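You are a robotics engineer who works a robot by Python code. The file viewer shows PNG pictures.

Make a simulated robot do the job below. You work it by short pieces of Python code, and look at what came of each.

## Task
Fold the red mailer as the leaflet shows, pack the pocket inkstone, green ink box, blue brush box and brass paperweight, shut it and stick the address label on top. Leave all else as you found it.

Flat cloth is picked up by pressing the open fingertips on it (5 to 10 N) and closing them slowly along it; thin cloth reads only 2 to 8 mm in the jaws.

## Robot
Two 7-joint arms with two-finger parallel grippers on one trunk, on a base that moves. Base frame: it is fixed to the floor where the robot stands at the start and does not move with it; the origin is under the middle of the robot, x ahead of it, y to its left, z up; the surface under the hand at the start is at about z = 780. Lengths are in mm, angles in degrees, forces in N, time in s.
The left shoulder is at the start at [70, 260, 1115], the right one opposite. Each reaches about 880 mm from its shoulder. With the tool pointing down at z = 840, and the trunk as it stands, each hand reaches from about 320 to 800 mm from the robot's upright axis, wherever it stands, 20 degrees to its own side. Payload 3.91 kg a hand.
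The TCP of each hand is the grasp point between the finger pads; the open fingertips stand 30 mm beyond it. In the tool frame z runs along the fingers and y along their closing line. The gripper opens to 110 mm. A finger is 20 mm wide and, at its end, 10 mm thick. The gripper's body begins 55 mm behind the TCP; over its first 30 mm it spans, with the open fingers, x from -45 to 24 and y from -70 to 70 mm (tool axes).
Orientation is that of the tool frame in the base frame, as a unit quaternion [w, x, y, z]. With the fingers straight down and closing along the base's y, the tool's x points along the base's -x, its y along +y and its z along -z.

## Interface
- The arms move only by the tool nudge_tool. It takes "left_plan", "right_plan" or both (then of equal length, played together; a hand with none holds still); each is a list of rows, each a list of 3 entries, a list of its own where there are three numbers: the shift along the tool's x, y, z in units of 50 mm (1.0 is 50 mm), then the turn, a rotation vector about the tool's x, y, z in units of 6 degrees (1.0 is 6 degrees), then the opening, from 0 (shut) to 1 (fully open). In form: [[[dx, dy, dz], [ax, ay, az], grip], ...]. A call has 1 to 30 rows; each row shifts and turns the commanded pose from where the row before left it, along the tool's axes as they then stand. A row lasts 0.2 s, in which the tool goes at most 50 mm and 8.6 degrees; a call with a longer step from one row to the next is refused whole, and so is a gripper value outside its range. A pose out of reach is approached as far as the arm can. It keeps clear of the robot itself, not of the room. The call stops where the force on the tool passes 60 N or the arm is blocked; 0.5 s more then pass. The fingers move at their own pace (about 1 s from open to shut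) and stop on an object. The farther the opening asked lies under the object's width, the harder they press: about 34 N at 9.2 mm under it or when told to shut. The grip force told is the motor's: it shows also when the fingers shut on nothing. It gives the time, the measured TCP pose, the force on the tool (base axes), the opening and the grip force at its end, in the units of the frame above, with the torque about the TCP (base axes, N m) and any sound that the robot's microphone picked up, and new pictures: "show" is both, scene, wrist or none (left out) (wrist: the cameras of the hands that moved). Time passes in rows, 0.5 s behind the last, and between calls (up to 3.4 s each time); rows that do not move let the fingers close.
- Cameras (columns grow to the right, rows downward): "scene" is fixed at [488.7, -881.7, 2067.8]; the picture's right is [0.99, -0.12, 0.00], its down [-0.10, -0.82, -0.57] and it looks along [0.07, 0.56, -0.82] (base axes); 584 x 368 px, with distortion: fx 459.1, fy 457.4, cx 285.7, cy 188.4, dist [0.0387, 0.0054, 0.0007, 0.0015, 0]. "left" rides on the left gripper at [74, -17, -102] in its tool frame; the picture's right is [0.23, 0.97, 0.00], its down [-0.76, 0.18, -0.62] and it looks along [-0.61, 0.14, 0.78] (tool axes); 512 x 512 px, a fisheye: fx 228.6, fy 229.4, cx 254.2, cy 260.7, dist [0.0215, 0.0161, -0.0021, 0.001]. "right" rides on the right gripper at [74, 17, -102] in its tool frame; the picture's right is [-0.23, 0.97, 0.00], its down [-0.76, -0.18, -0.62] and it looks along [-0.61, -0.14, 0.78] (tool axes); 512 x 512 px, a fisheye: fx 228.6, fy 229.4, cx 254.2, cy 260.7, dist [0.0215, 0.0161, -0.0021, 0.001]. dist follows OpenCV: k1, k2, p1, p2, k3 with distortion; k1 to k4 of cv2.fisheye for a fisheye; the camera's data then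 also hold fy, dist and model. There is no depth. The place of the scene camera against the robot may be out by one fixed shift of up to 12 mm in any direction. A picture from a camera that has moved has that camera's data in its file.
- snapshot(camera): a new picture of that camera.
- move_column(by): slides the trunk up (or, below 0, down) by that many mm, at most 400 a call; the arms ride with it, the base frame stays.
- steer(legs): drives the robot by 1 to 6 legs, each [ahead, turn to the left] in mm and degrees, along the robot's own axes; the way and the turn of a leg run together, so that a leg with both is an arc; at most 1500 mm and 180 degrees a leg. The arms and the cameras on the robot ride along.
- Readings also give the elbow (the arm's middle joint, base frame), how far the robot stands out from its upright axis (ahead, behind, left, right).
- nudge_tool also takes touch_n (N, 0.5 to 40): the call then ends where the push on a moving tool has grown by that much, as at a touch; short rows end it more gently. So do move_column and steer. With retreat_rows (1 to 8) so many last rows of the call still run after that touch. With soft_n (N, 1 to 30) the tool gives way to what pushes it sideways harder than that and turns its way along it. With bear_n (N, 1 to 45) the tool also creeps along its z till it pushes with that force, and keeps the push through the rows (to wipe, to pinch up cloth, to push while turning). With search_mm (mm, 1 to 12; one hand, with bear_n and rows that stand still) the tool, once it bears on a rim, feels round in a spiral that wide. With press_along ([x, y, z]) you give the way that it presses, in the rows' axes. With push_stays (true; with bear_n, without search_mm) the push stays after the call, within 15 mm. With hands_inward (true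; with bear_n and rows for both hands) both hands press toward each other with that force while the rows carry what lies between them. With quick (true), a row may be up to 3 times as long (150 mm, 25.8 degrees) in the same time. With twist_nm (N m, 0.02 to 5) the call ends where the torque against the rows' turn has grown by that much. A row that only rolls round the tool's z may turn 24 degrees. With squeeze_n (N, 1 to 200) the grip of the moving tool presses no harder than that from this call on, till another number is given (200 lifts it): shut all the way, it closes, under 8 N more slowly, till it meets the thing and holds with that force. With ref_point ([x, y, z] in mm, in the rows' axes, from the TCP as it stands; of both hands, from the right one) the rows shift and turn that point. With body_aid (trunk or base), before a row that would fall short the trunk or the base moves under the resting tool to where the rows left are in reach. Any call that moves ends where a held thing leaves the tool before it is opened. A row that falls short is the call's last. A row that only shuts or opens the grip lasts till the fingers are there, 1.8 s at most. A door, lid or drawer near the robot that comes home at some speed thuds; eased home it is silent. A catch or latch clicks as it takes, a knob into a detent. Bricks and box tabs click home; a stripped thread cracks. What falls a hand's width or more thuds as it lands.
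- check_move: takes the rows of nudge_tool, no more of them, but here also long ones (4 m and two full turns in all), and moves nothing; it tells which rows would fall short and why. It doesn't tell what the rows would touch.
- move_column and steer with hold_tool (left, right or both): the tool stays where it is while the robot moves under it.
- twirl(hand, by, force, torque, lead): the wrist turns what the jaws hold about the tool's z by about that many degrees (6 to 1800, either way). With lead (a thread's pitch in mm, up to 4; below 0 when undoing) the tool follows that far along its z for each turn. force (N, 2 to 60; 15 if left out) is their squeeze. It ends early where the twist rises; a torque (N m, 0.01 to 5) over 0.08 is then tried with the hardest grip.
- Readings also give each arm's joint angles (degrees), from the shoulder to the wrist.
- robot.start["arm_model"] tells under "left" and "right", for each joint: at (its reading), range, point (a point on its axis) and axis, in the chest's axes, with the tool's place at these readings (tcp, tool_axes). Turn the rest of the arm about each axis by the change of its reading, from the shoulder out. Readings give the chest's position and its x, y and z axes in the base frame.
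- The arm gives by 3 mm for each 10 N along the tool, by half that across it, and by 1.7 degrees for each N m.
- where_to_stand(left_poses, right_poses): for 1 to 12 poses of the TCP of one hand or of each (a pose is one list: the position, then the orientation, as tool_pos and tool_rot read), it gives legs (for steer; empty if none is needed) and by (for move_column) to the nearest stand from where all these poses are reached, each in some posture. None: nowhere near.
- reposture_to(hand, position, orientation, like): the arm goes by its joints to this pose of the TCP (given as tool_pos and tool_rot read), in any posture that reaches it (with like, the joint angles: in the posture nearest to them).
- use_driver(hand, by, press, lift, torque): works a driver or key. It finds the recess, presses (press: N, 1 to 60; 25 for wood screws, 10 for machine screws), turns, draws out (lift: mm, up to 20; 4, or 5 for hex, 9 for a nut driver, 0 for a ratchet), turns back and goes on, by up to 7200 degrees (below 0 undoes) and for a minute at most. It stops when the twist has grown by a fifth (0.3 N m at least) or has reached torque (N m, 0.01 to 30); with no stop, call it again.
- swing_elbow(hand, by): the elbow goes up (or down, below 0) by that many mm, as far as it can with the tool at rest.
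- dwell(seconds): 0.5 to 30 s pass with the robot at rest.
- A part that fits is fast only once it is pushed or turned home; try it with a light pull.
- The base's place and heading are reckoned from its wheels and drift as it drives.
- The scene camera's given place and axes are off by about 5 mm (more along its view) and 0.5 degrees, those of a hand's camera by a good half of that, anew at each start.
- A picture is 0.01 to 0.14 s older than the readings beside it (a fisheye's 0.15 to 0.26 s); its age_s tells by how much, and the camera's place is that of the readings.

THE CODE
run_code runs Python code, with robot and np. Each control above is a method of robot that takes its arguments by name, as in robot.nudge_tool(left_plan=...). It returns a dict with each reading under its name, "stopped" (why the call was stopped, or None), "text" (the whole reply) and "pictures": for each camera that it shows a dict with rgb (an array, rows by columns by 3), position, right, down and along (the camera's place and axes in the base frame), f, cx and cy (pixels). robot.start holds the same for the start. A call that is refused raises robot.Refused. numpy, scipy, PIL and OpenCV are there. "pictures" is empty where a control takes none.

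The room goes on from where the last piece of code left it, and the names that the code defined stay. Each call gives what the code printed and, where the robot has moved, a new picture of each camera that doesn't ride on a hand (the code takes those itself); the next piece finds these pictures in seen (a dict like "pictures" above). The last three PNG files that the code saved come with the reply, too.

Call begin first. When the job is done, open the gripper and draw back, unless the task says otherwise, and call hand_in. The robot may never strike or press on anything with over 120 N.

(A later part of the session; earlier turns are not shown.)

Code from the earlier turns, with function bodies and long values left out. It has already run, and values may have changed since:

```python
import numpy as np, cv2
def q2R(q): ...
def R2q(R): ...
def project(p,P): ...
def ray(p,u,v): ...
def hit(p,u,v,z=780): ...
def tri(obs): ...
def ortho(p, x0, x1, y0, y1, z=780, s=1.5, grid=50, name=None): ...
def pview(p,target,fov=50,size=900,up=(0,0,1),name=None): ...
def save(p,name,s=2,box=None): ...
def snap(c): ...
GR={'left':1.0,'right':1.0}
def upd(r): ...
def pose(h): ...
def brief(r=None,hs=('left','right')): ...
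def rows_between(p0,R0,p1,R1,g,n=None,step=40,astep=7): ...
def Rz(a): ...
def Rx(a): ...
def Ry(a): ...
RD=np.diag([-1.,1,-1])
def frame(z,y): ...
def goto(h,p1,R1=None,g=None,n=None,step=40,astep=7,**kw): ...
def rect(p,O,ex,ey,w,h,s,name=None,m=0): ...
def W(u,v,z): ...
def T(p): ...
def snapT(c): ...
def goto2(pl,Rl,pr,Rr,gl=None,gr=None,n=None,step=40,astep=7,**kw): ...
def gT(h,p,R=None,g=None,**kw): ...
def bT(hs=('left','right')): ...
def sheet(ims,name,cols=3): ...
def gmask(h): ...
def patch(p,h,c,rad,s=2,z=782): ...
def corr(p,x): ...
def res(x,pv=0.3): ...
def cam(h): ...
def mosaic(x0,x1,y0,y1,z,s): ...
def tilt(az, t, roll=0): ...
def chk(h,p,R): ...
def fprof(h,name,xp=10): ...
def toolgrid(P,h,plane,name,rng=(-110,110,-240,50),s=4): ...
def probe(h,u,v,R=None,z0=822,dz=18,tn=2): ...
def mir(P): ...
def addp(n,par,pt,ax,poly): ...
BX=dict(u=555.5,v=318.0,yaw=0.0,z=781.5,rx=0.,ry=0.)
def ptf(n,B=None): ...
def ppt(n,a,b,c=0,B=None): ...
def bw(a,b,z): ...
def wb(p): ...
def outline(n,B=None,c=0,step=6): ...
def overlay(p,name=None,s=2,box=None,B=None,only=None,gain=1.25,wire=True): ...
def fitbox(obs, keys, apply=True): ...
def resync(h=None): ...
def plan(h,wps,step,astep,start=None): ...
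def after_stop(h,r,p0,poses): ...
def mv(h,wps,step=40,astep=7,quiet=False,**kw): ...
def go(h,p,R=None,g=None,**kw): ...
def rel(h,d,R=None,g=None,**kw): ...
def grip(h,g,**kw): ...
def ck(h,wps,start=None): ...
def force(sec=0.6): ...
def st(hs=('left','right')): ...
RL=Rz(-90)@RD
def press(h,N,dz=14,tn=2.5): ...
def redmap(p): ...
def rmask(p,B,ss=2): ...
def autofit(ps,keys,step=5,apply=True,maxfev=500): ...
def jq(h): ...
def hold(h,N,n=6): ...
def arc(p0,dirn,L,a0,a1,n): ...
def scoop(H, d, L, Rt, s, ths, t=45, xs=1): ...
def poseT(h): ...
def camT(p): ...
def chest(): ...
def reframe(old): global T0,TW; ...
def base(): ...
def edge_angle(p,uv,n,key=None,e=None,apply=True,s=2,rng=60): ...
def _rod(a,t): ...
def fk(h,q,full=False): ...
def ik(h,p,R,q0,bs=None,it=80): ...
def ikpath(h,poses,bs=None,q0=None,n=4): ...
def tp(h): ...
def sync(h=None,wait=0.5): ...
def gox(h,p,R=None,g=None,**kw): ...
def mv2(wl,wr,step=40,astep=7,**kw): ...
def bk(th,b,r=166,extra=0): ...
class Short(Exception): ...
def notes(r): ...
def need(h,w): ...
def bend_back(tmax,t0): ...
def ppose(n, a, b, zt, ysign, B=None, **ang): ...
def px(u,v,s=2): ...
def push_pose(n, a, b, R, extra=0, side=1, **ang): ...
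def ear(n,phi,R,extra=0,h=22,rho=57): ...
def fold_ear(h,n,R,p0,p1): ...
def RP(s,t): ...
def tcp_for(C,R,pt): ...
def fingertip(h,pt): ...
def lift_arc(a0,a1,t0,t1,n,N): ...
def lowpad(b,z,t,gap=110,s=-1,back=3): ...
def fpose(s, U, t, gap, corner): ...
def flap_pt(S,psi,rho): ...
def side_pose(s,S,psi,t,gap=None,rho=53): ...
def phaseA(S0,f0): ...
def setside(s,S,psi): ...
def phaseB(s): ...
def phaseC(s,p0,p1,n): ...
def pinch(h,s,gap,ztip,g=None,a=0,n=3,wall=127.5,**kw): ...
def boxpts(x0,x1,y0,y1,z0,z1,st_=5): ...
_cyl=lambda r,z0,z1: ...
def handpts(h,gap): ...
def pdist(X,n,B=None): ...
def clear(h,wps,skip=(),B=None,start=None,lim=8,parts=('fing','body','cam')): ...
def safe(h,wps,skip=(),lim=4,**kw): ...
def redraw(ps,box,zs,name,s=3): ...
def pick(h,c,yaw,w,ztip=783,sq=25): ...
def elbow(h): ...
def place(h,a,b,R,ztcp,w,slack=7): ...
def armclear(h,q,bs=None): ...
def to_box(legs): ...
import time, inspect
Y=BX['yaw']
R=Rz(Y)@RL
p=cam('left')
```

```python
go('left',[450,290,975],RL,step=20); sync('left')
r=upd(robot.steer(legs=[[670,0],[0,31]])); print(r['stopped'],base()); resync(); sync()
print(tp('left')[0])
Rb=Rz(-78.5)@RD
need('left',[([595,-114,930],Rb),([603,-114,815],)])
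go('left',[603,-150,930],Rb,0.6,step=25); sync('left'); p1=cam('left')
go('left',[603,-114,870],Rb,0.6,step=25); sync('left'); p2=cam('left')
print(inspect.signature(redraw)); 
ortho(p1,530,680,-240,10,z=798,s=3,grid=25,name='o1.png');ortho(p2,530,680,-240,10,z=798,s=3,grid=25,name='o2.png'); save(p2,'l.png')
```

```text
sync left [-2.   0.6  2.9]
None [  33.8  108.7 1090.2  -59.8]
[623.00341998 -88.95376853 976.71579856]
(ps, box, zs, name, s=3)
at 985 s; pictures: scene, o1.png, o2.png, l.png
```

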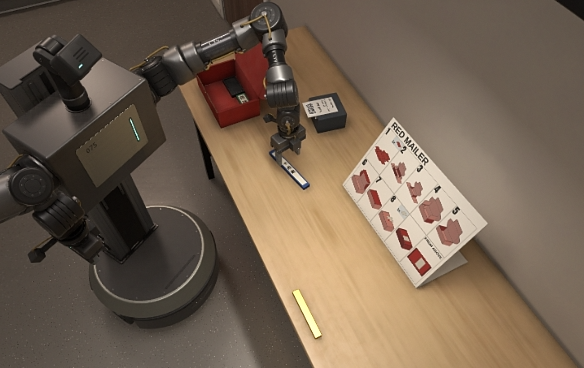

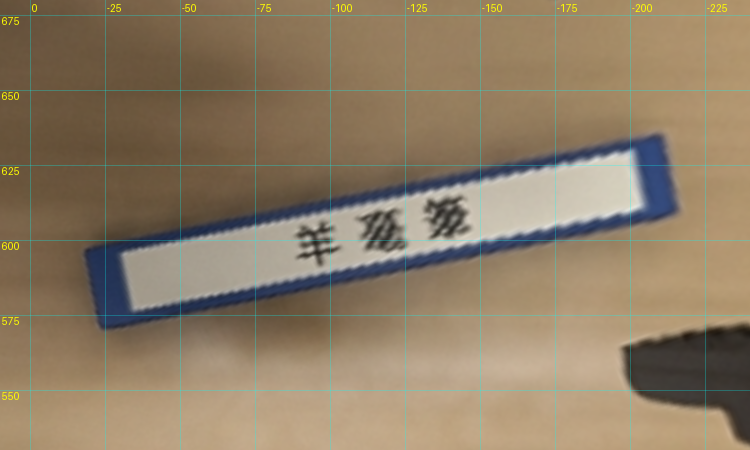

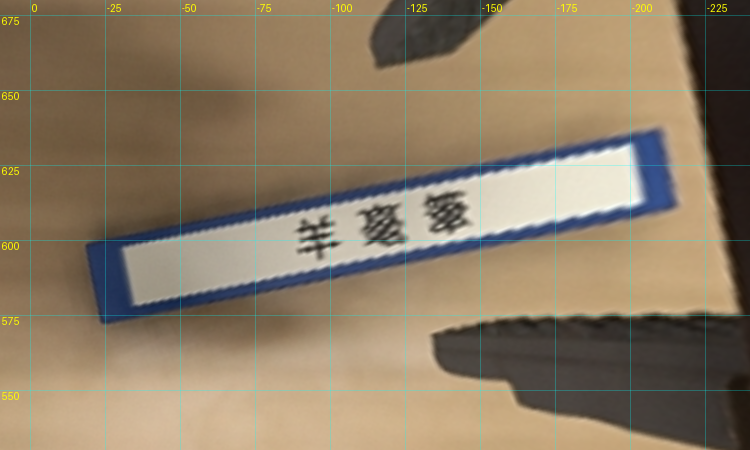

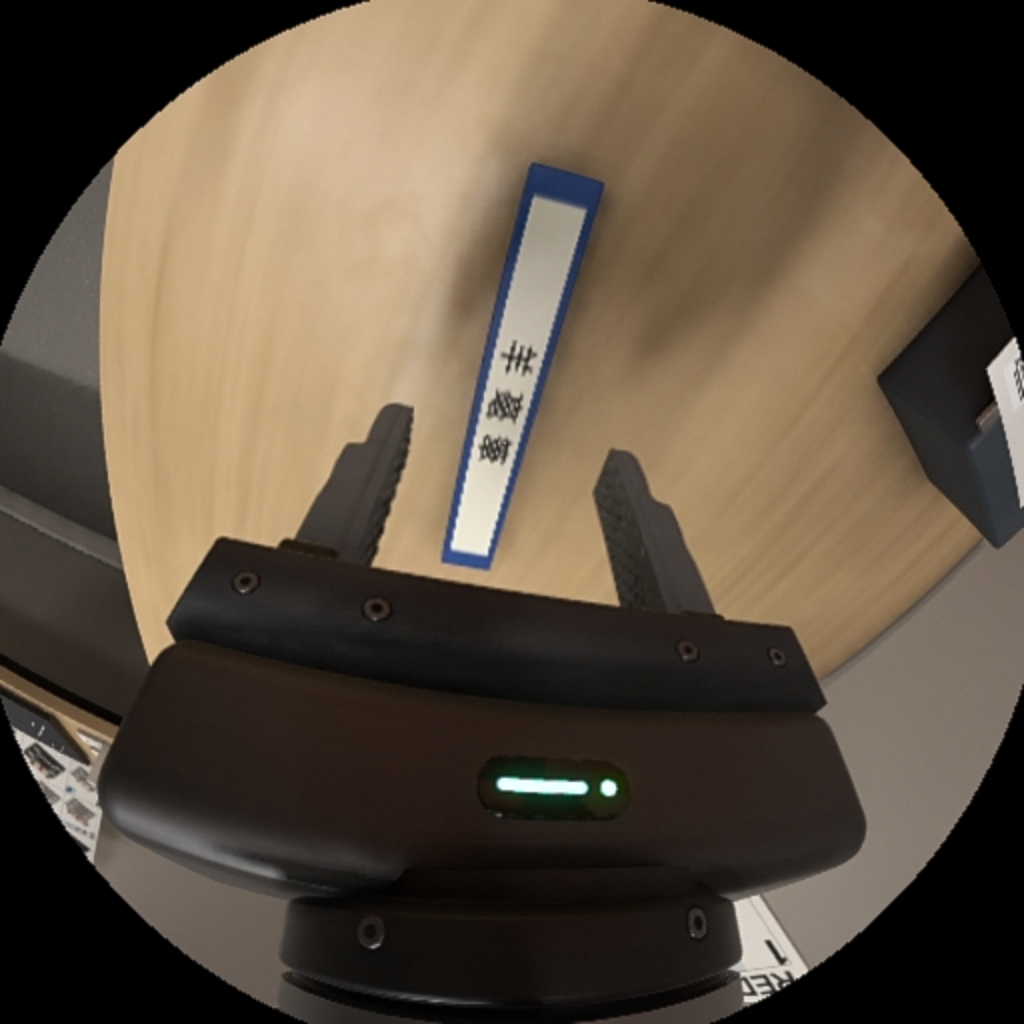

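```python
ov=pick('left',(604.5,-117.3),-78.8,27,ztip=785,sq=14)
p=cam('left'); save(p,'l.png')
```

```text
at [ 605.8 -117.5  813.3]
  left [ 605.8 -117.8  812.2] err [ 0.  -0.2 -1.1] [-0.1  0.1  0. ] F [0.3 0.1 0.3] gap 27.1 gf 13.0 J [ 111   49 -128  109  -65    6  128]
load [-0.   0.2 -0.2] 27.1
at 995 s; pictures: scene, l.png
```

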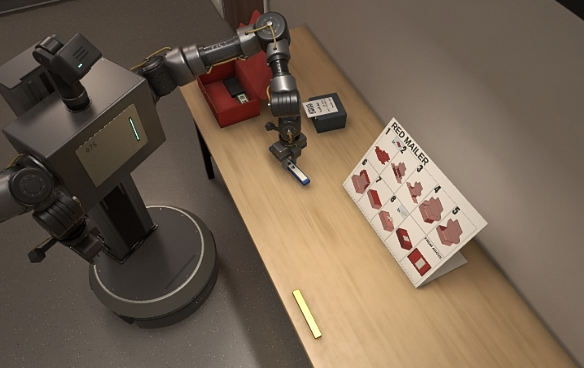

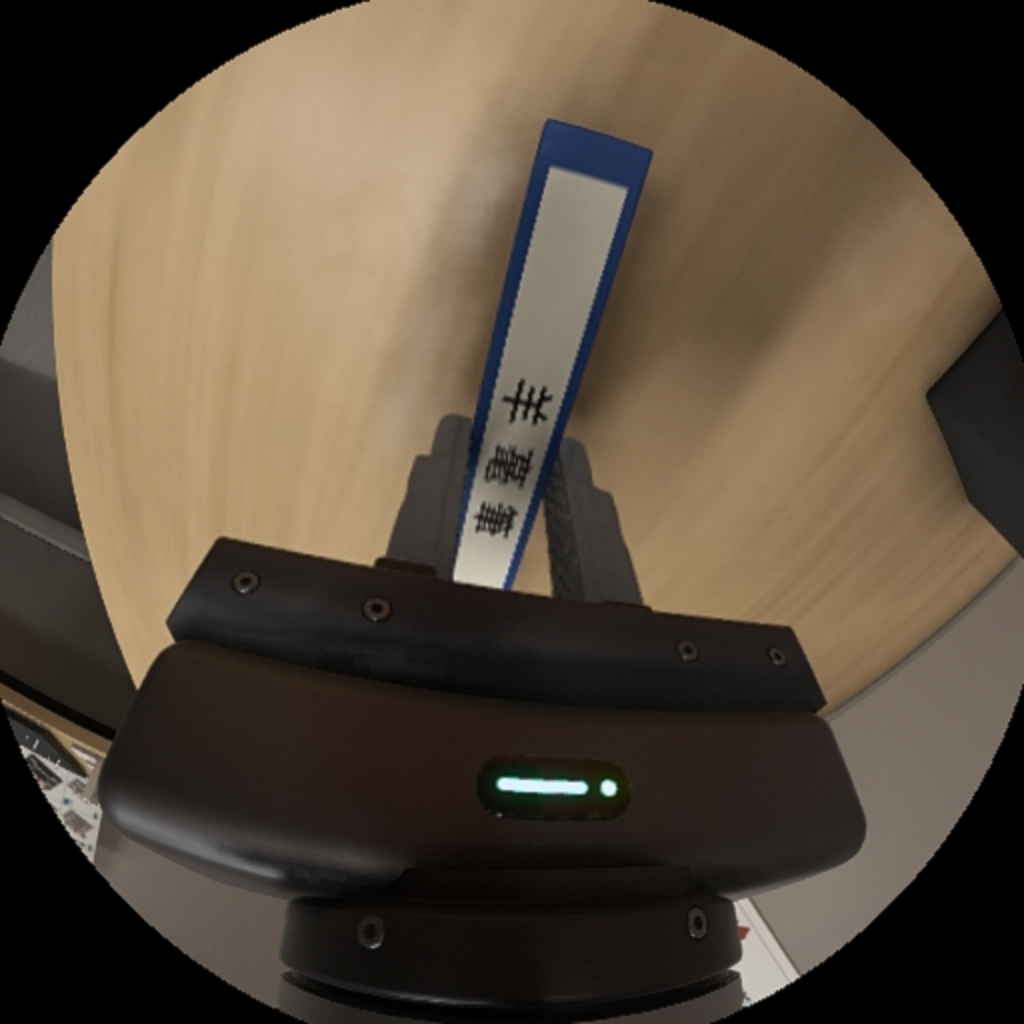

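```python
go('left',[605,-117,960],step=25); go('left',[623,-89,976],Rz(-59)@RD,step=25); sync('left')
P=to_box([[0,-31],[-675,0]]); print(base(),BX['u'],BX['v']); overlay(P,'l.png'); ortho(P,430,660,150,450,z=863,s=3,grid=25,name='o.png'); st(['left'])
```

```text
None [  42.8  795.6 1093.2  -90.8]
fit {'u': 548.3, 'v': 287.8, 'yaw': -0.7} cost 2175 -> 231
fit {'u': 548.3, 'v': 287.8, 'yaw': -0.7} cost 231 -> 231
[  39.6  799.1 1092.9  -90.3] 548.3145117996057 296.07267260446883
  left [499.5 297.6 964.9] err [0.4 0.6 0.4] [ 0.  -0.1  0. ] F [-0.4  0.  -0.6] gap 27.1 gf 13.4 J [ 134   51 -134   97  -79   24  129]
at 1007 s; pictures: scene, l.png, o.png
```

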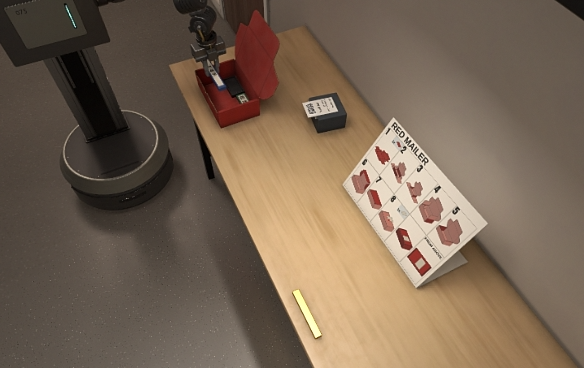

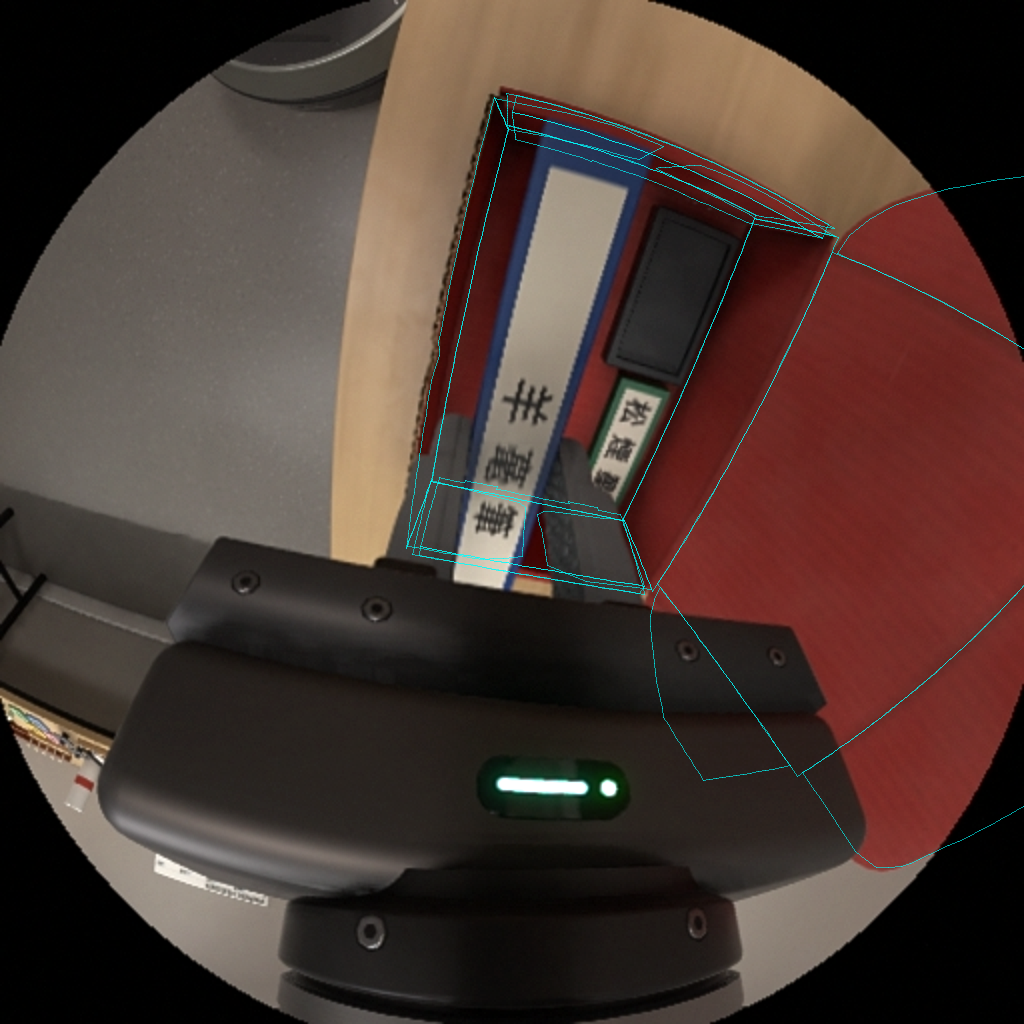

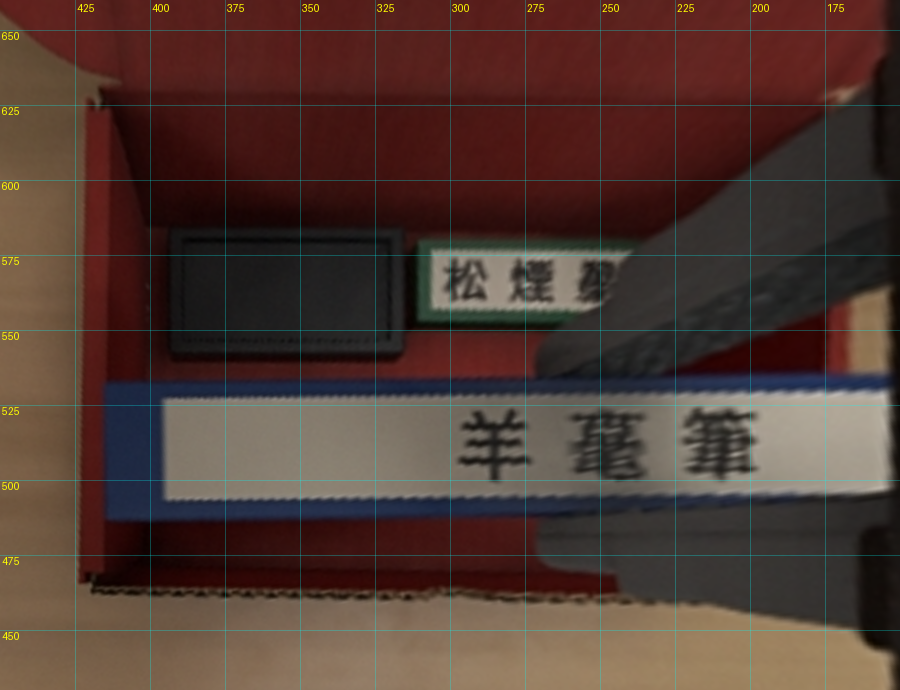

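```python
R=Rz(Y)@RL
place('left',-20,-1,R,815.5,27)
p=cam('left'); save(p,'l0.png')
go('left',bw(-52,0,855),R,0,step=10); grip('left',0); sync('left')
safe('left',[(bw(-52,0,818),R)],skip=('floor',('fing','table')),step=8)
r=go('left',bw(-30,0,818),R,step=3,touch_n=4); print(np.round(wb(tp('left')[0]),1))
go('left',bw(-40,0,818),R,step=6); go('left',bw(-40,0,900),R,step=20); go('left',[500,290,965],RL,step=20); sync('left')
p=cam('left'); save(p,'l.png'); ortho(p,450,650,150,450,z=800,s=3,grid=25,name='o.png')
```

```text
clearance {}
stopped in row 8 (left hand): the force on the tool changed by as much as was asked; the commanded pose now lies on the row's line, as far along as the tool got [0.3 0.2 0.5] [-19.3   2.  816.2]
[-31.3  -0.5 816. ]
sync left [-1.8 -2.2 -1.5]
at 1028 s; pictures: scene, l0.png, l.png, o.png
```

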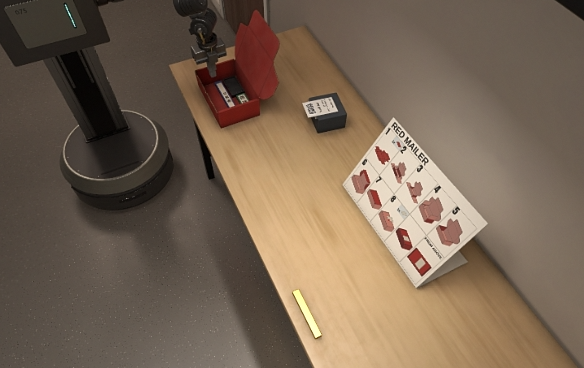

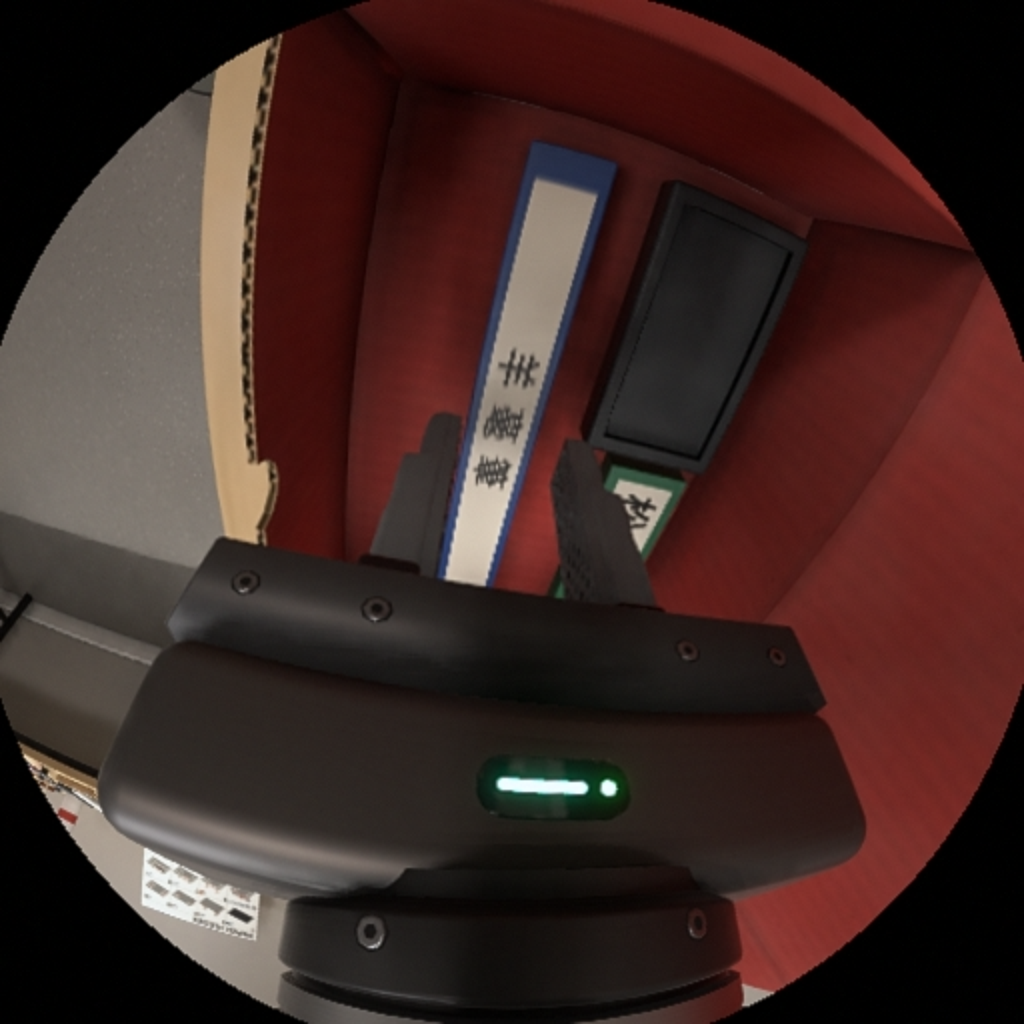

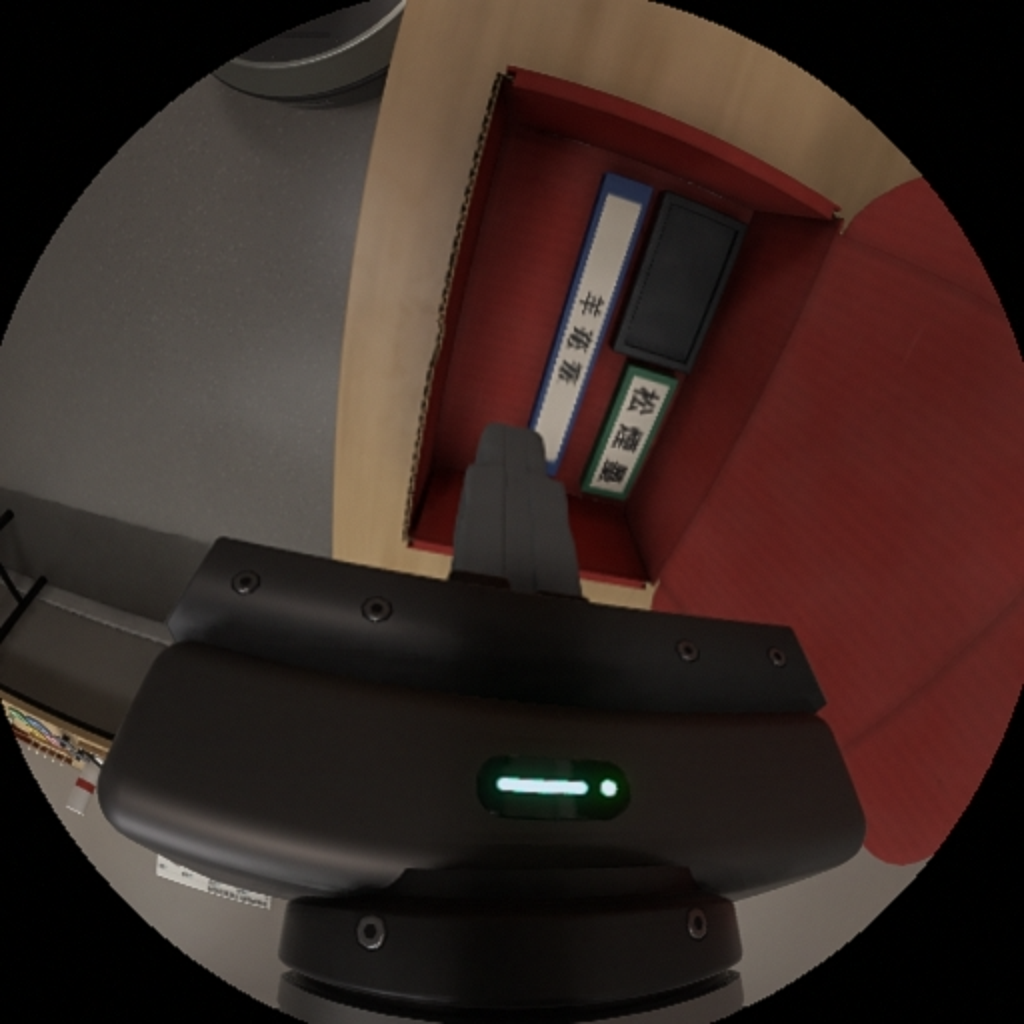

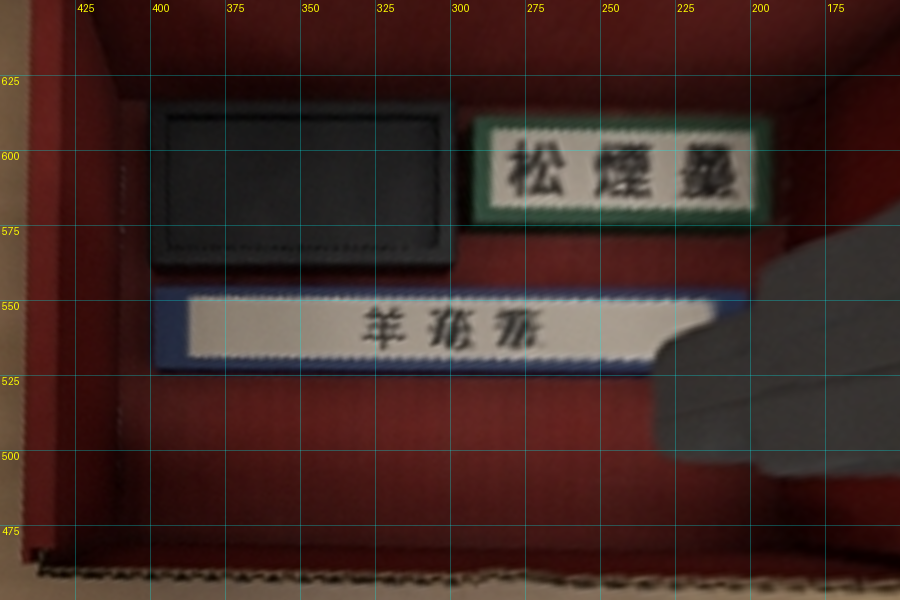

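```python
go('left',[450,290,975],RL,step=20); sync('left'); print(elbow('left'))
r=upd(robot.steer(legs=[[915,0]])); print(r['stopped'],base()); resync(); sync()
print(tp('left')[0])
need('left',[([425,-640,930],RL),([425,-605,812],)])
go('left',[425,-640,930],RL,0.6,step=25); sync('left'); p1=cam('left')
go('left',[425,-605,870],RL,0.6,step=25); sync('left'); p2=cam('left')
ortho(p1,370,490,-720,-490,z=790,s=3,grid=25,name='o1.png');ortho(p2,370,490,-720,-490,z=790,s=3,grid=25,name='o2.png'); save(p2,'l.png')
```

```text
[ 559.  507. 1263.]
None [  29.1 -104.9 1094.   -91.2]
sync right [-0.1  0.2  3.3]
[ 432.32173087 -620.21126819  976.00122069]
at 1038 s; pictures: scene, o1.png, o2.png, l.png
```

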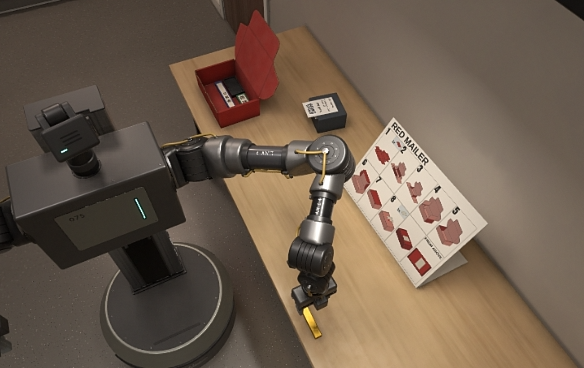

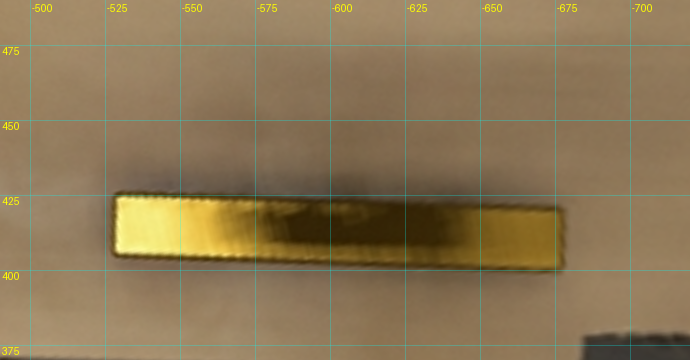

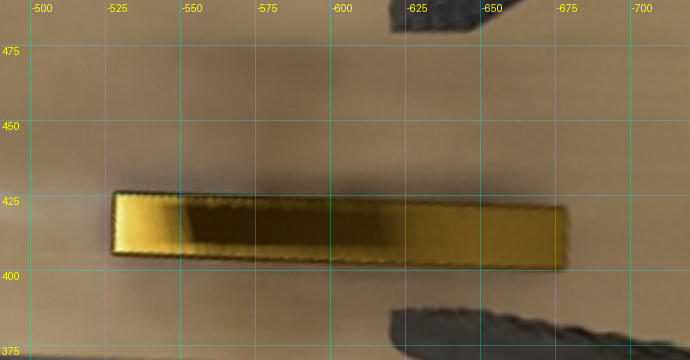

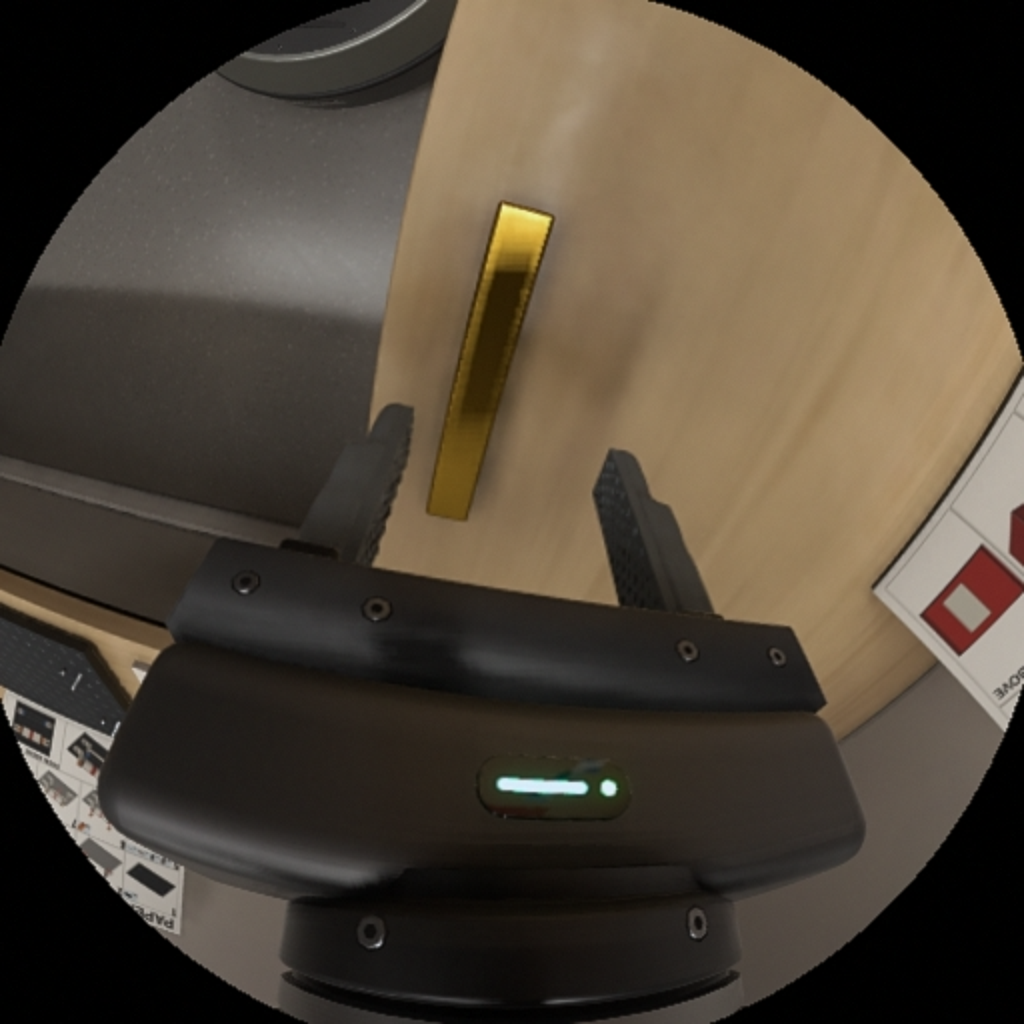

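```python
ov=pick('left',(413.3,-603.3),-92,20,ztip=782.5,sq=30)
p=cam('left'); save(p,'l.png')
```

```text
at [ 414.2 -603.5  813.9]
  left [ 413.9 -601.7  813.6] err [-0.3  1.8 -0.3] [-0.1  0.   0.2] F [0.2 0.2 0.4] gap 21.6 gf 30.9 J [ 110   50 -127  107  -66    7  143]
load [-0.2  0.1 -3.2] 21.6
at 1049 s; pictures: scene, l.png
```

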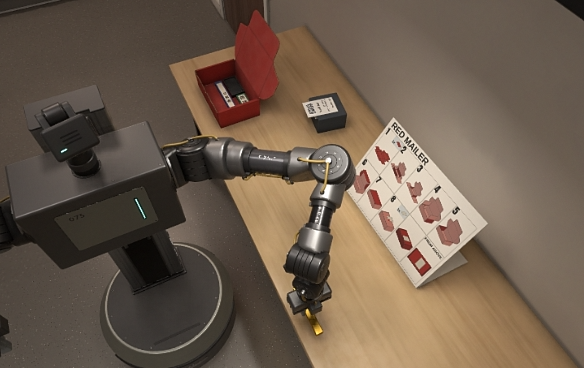

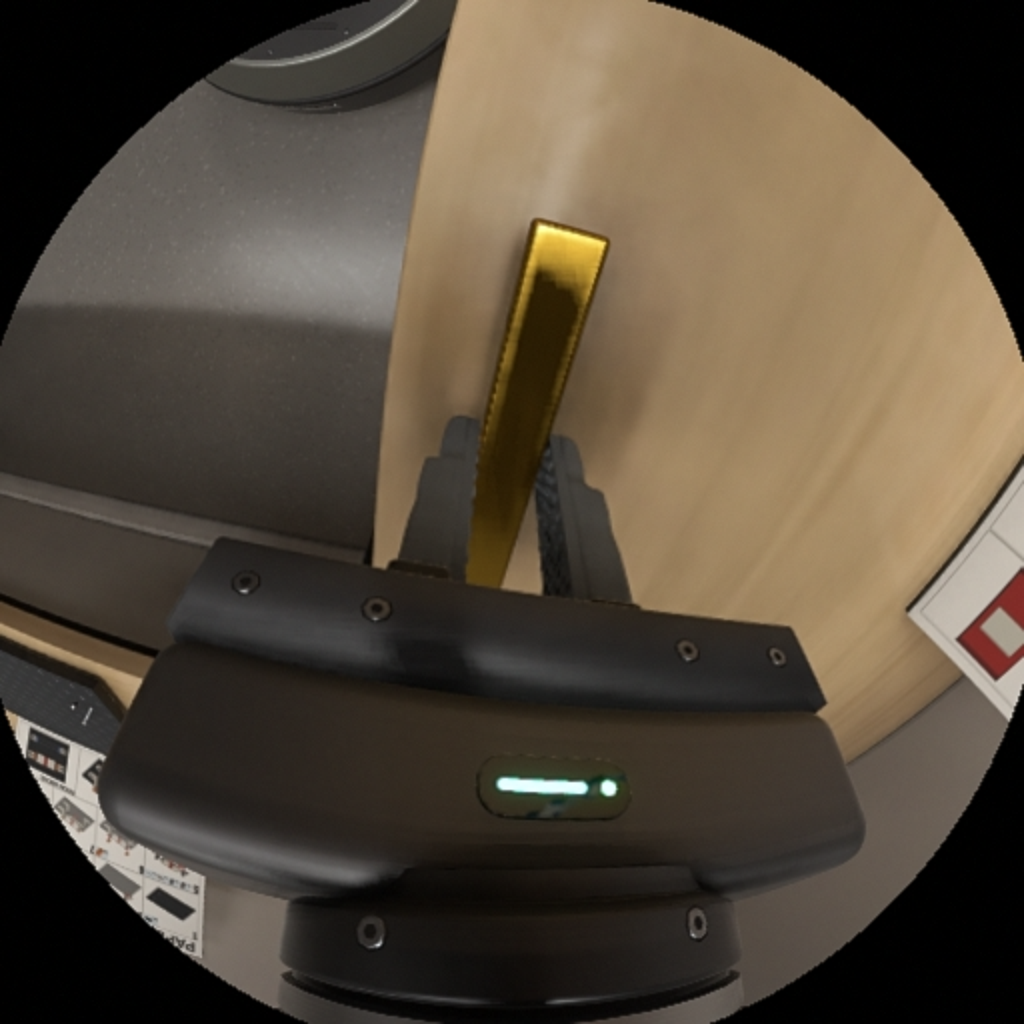

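```python
go('left',[470,-615,860],step=15); go('left',[465,-620,975],Rz(-91)@RD,step=20); sync('left')
P=to_box([[-905,0]]); print(base(),BX['u'],BX['v']); overlay(P,'l.png'); ortho(P,430,660,150,450,z=800,s=3,grid=25,name='o.png'); st(['left'])
```

```text
None [  54.5  804.  1094.1  -92.2]
sync left [-1.3 -2.   2. ]
fit {'u': 547.7, 'v': 291.7, 'yaw': -1.5} cost 5223 -> 4085
fit {'u': 547.7, 'v': 291.7, 'yaw': -1.5} cost 4085 -> 4085
[  44.1  798.1 1094.1  -91. ] 548.3145117996057 296.07267260446883
  left [502.2 296.8 965.2] err [-0.2  1.7 -1.1] [-0.  -0.   0.1] F [ 0.   0.2 -3.3] gap 21.6 gf 30.3 J [ 134   52 -134   98  -80   24  130]
at 1060 s; pictures: scene, l.png, o.png
```

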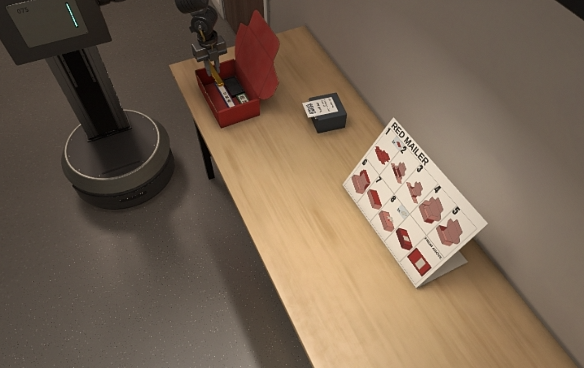

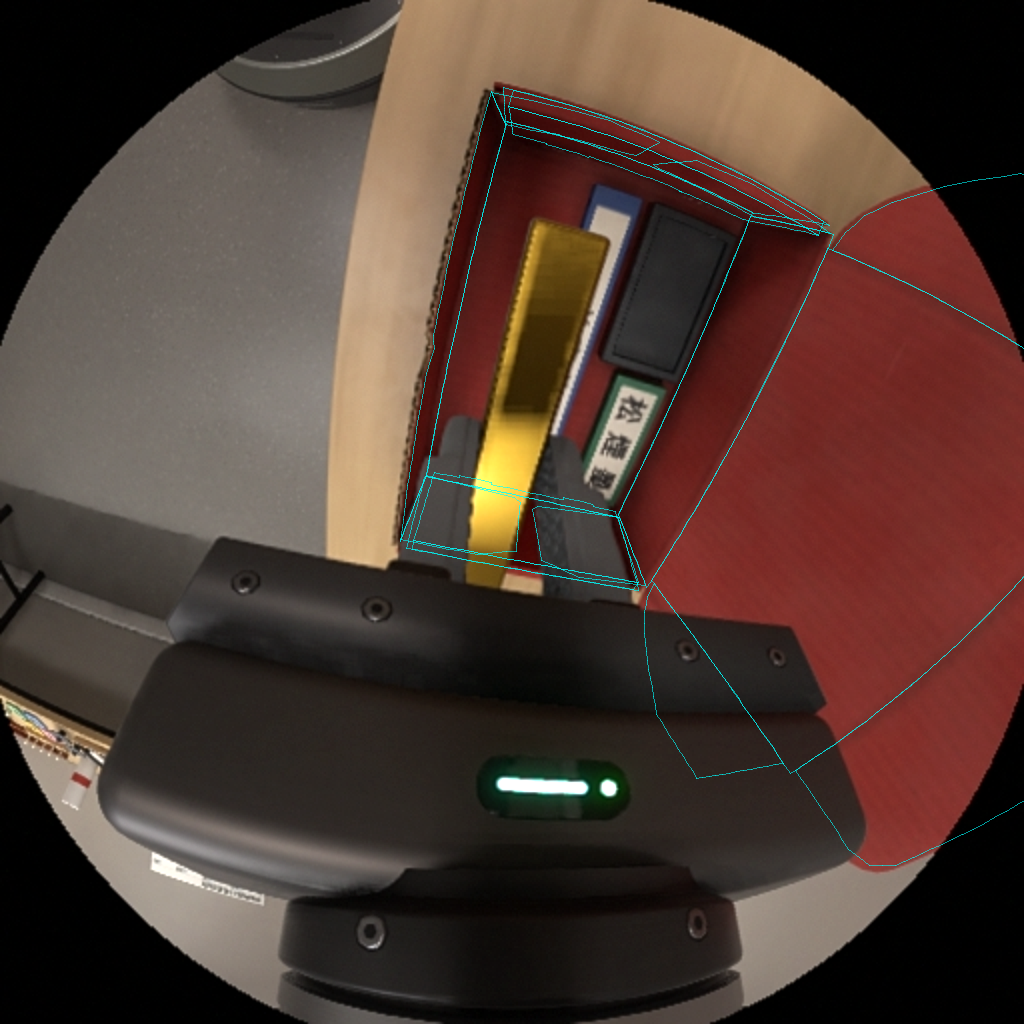

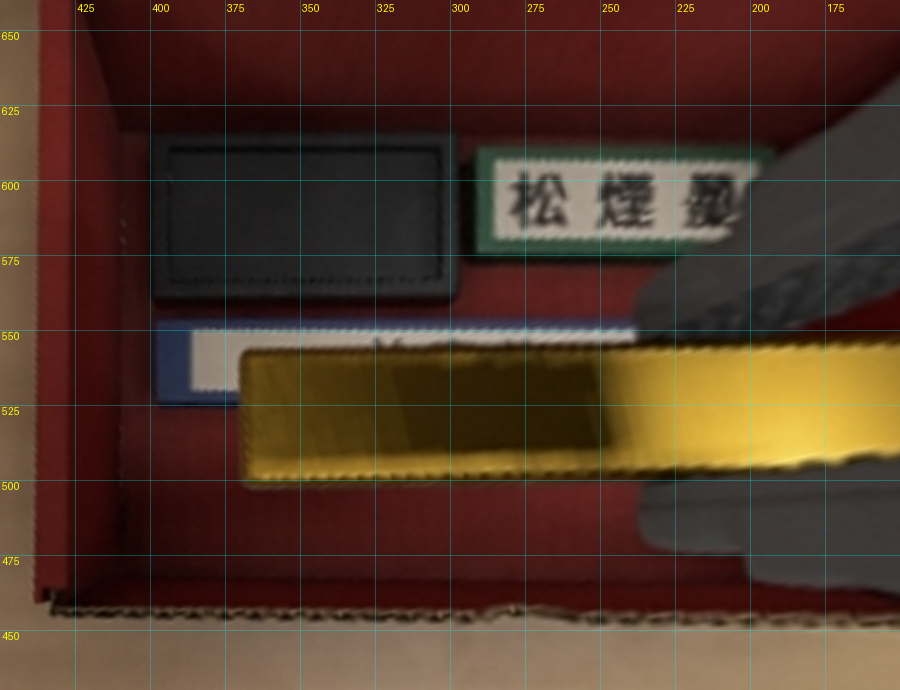

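```python
R=Rz(Y)@RL
h='left'; a,b,zt=-47.5,0,816.6
GR0=GR[h]; GR[h]=21.6/110; print(clear(h,[(bw(a,b,930),R),(bw(a,b,zt),)],skip=('floor',('fing','table')),lim=4)); GR[h]=GR0
gox(h,bw(a,b,925),R,step=20); gox(h,bw(a,b,845),R,step=10); print(np.round(wb(tp(h)[0]),1))
p=cam('left'); save(p,'l0.png')
r=go(h,bw(a,b,zt+6),R,step=4,touch_n=4)
r=go(h,bw(a,b,zt-4),R,step=1.2,touch_n=4,quiet=True); F=force(); print(r['stopped'],np.round(F[h],1),np.round(wb(tp(h)[0]),1))
p=cam('left'); save(p,'l.png')
```

```text
{}
sync left [ 3.  -0.7 -0. ]
sync left [-3.7 -0.   0.1]
[-47.1   0.1 843.9]
stopped in row 8 (left hand): the force on the tool changed by as much as was asked; the commanded pose now lies on the row's line, as far along as the tool got [-0.4 -0.1 -2.2] [-47.5  -1.5 817.4]
at 1069 s; pictures: scene, l0.png, l.png
```

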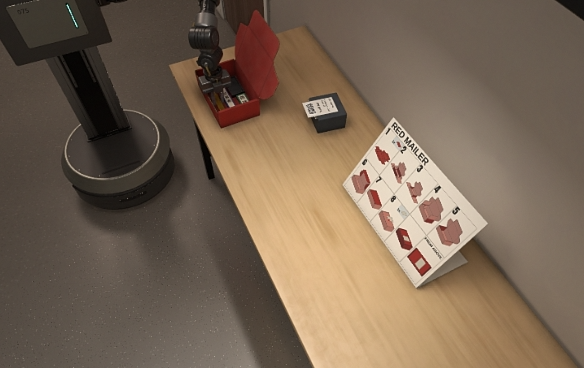

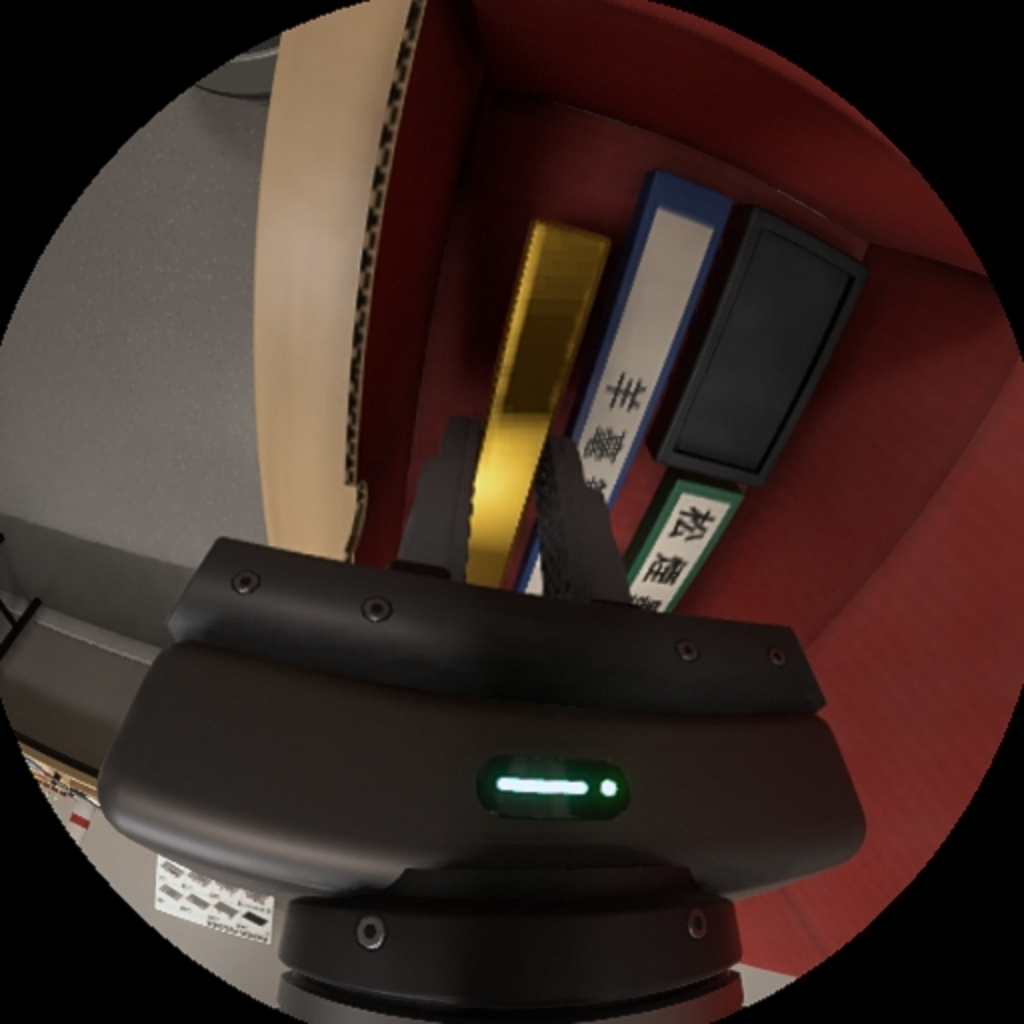

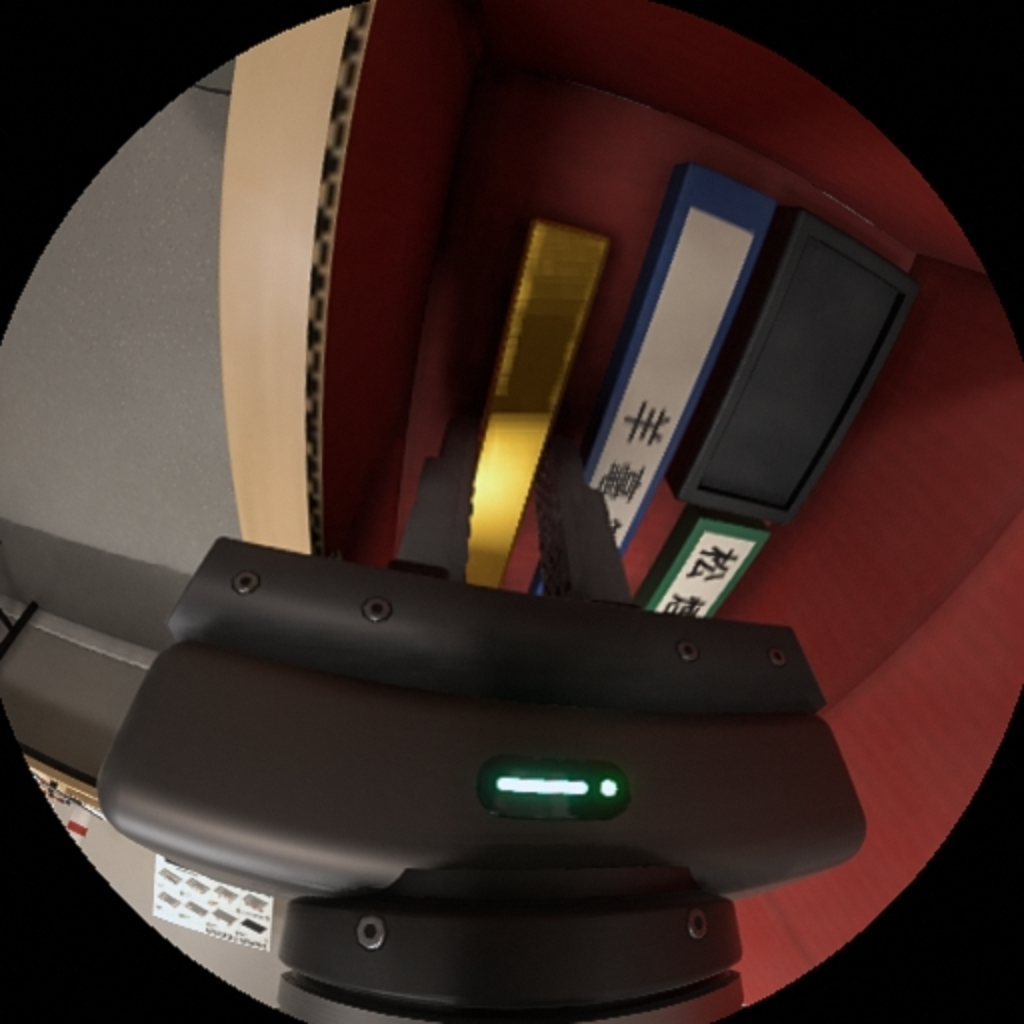

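```python
rel(h,[0,0,-0.6]); print(np.round(force()[h],1))
grip(h,(21.6+7)/110); force(); sync(h); rel(h,[0,0,35],step=6); go(h,bw(-47,0,910),step=20); go('left',[500,290,965],RL,0,step=20); sync('left')
p=cam('left'); save(p,'l.png'); ortho(p,450,650,150,450,z=797,s=3,grid=25,name='o.png')
```

```text
[-0.1  0.1 -2.3]
at 1077 s; pictures: scene, l.png, o.png
```

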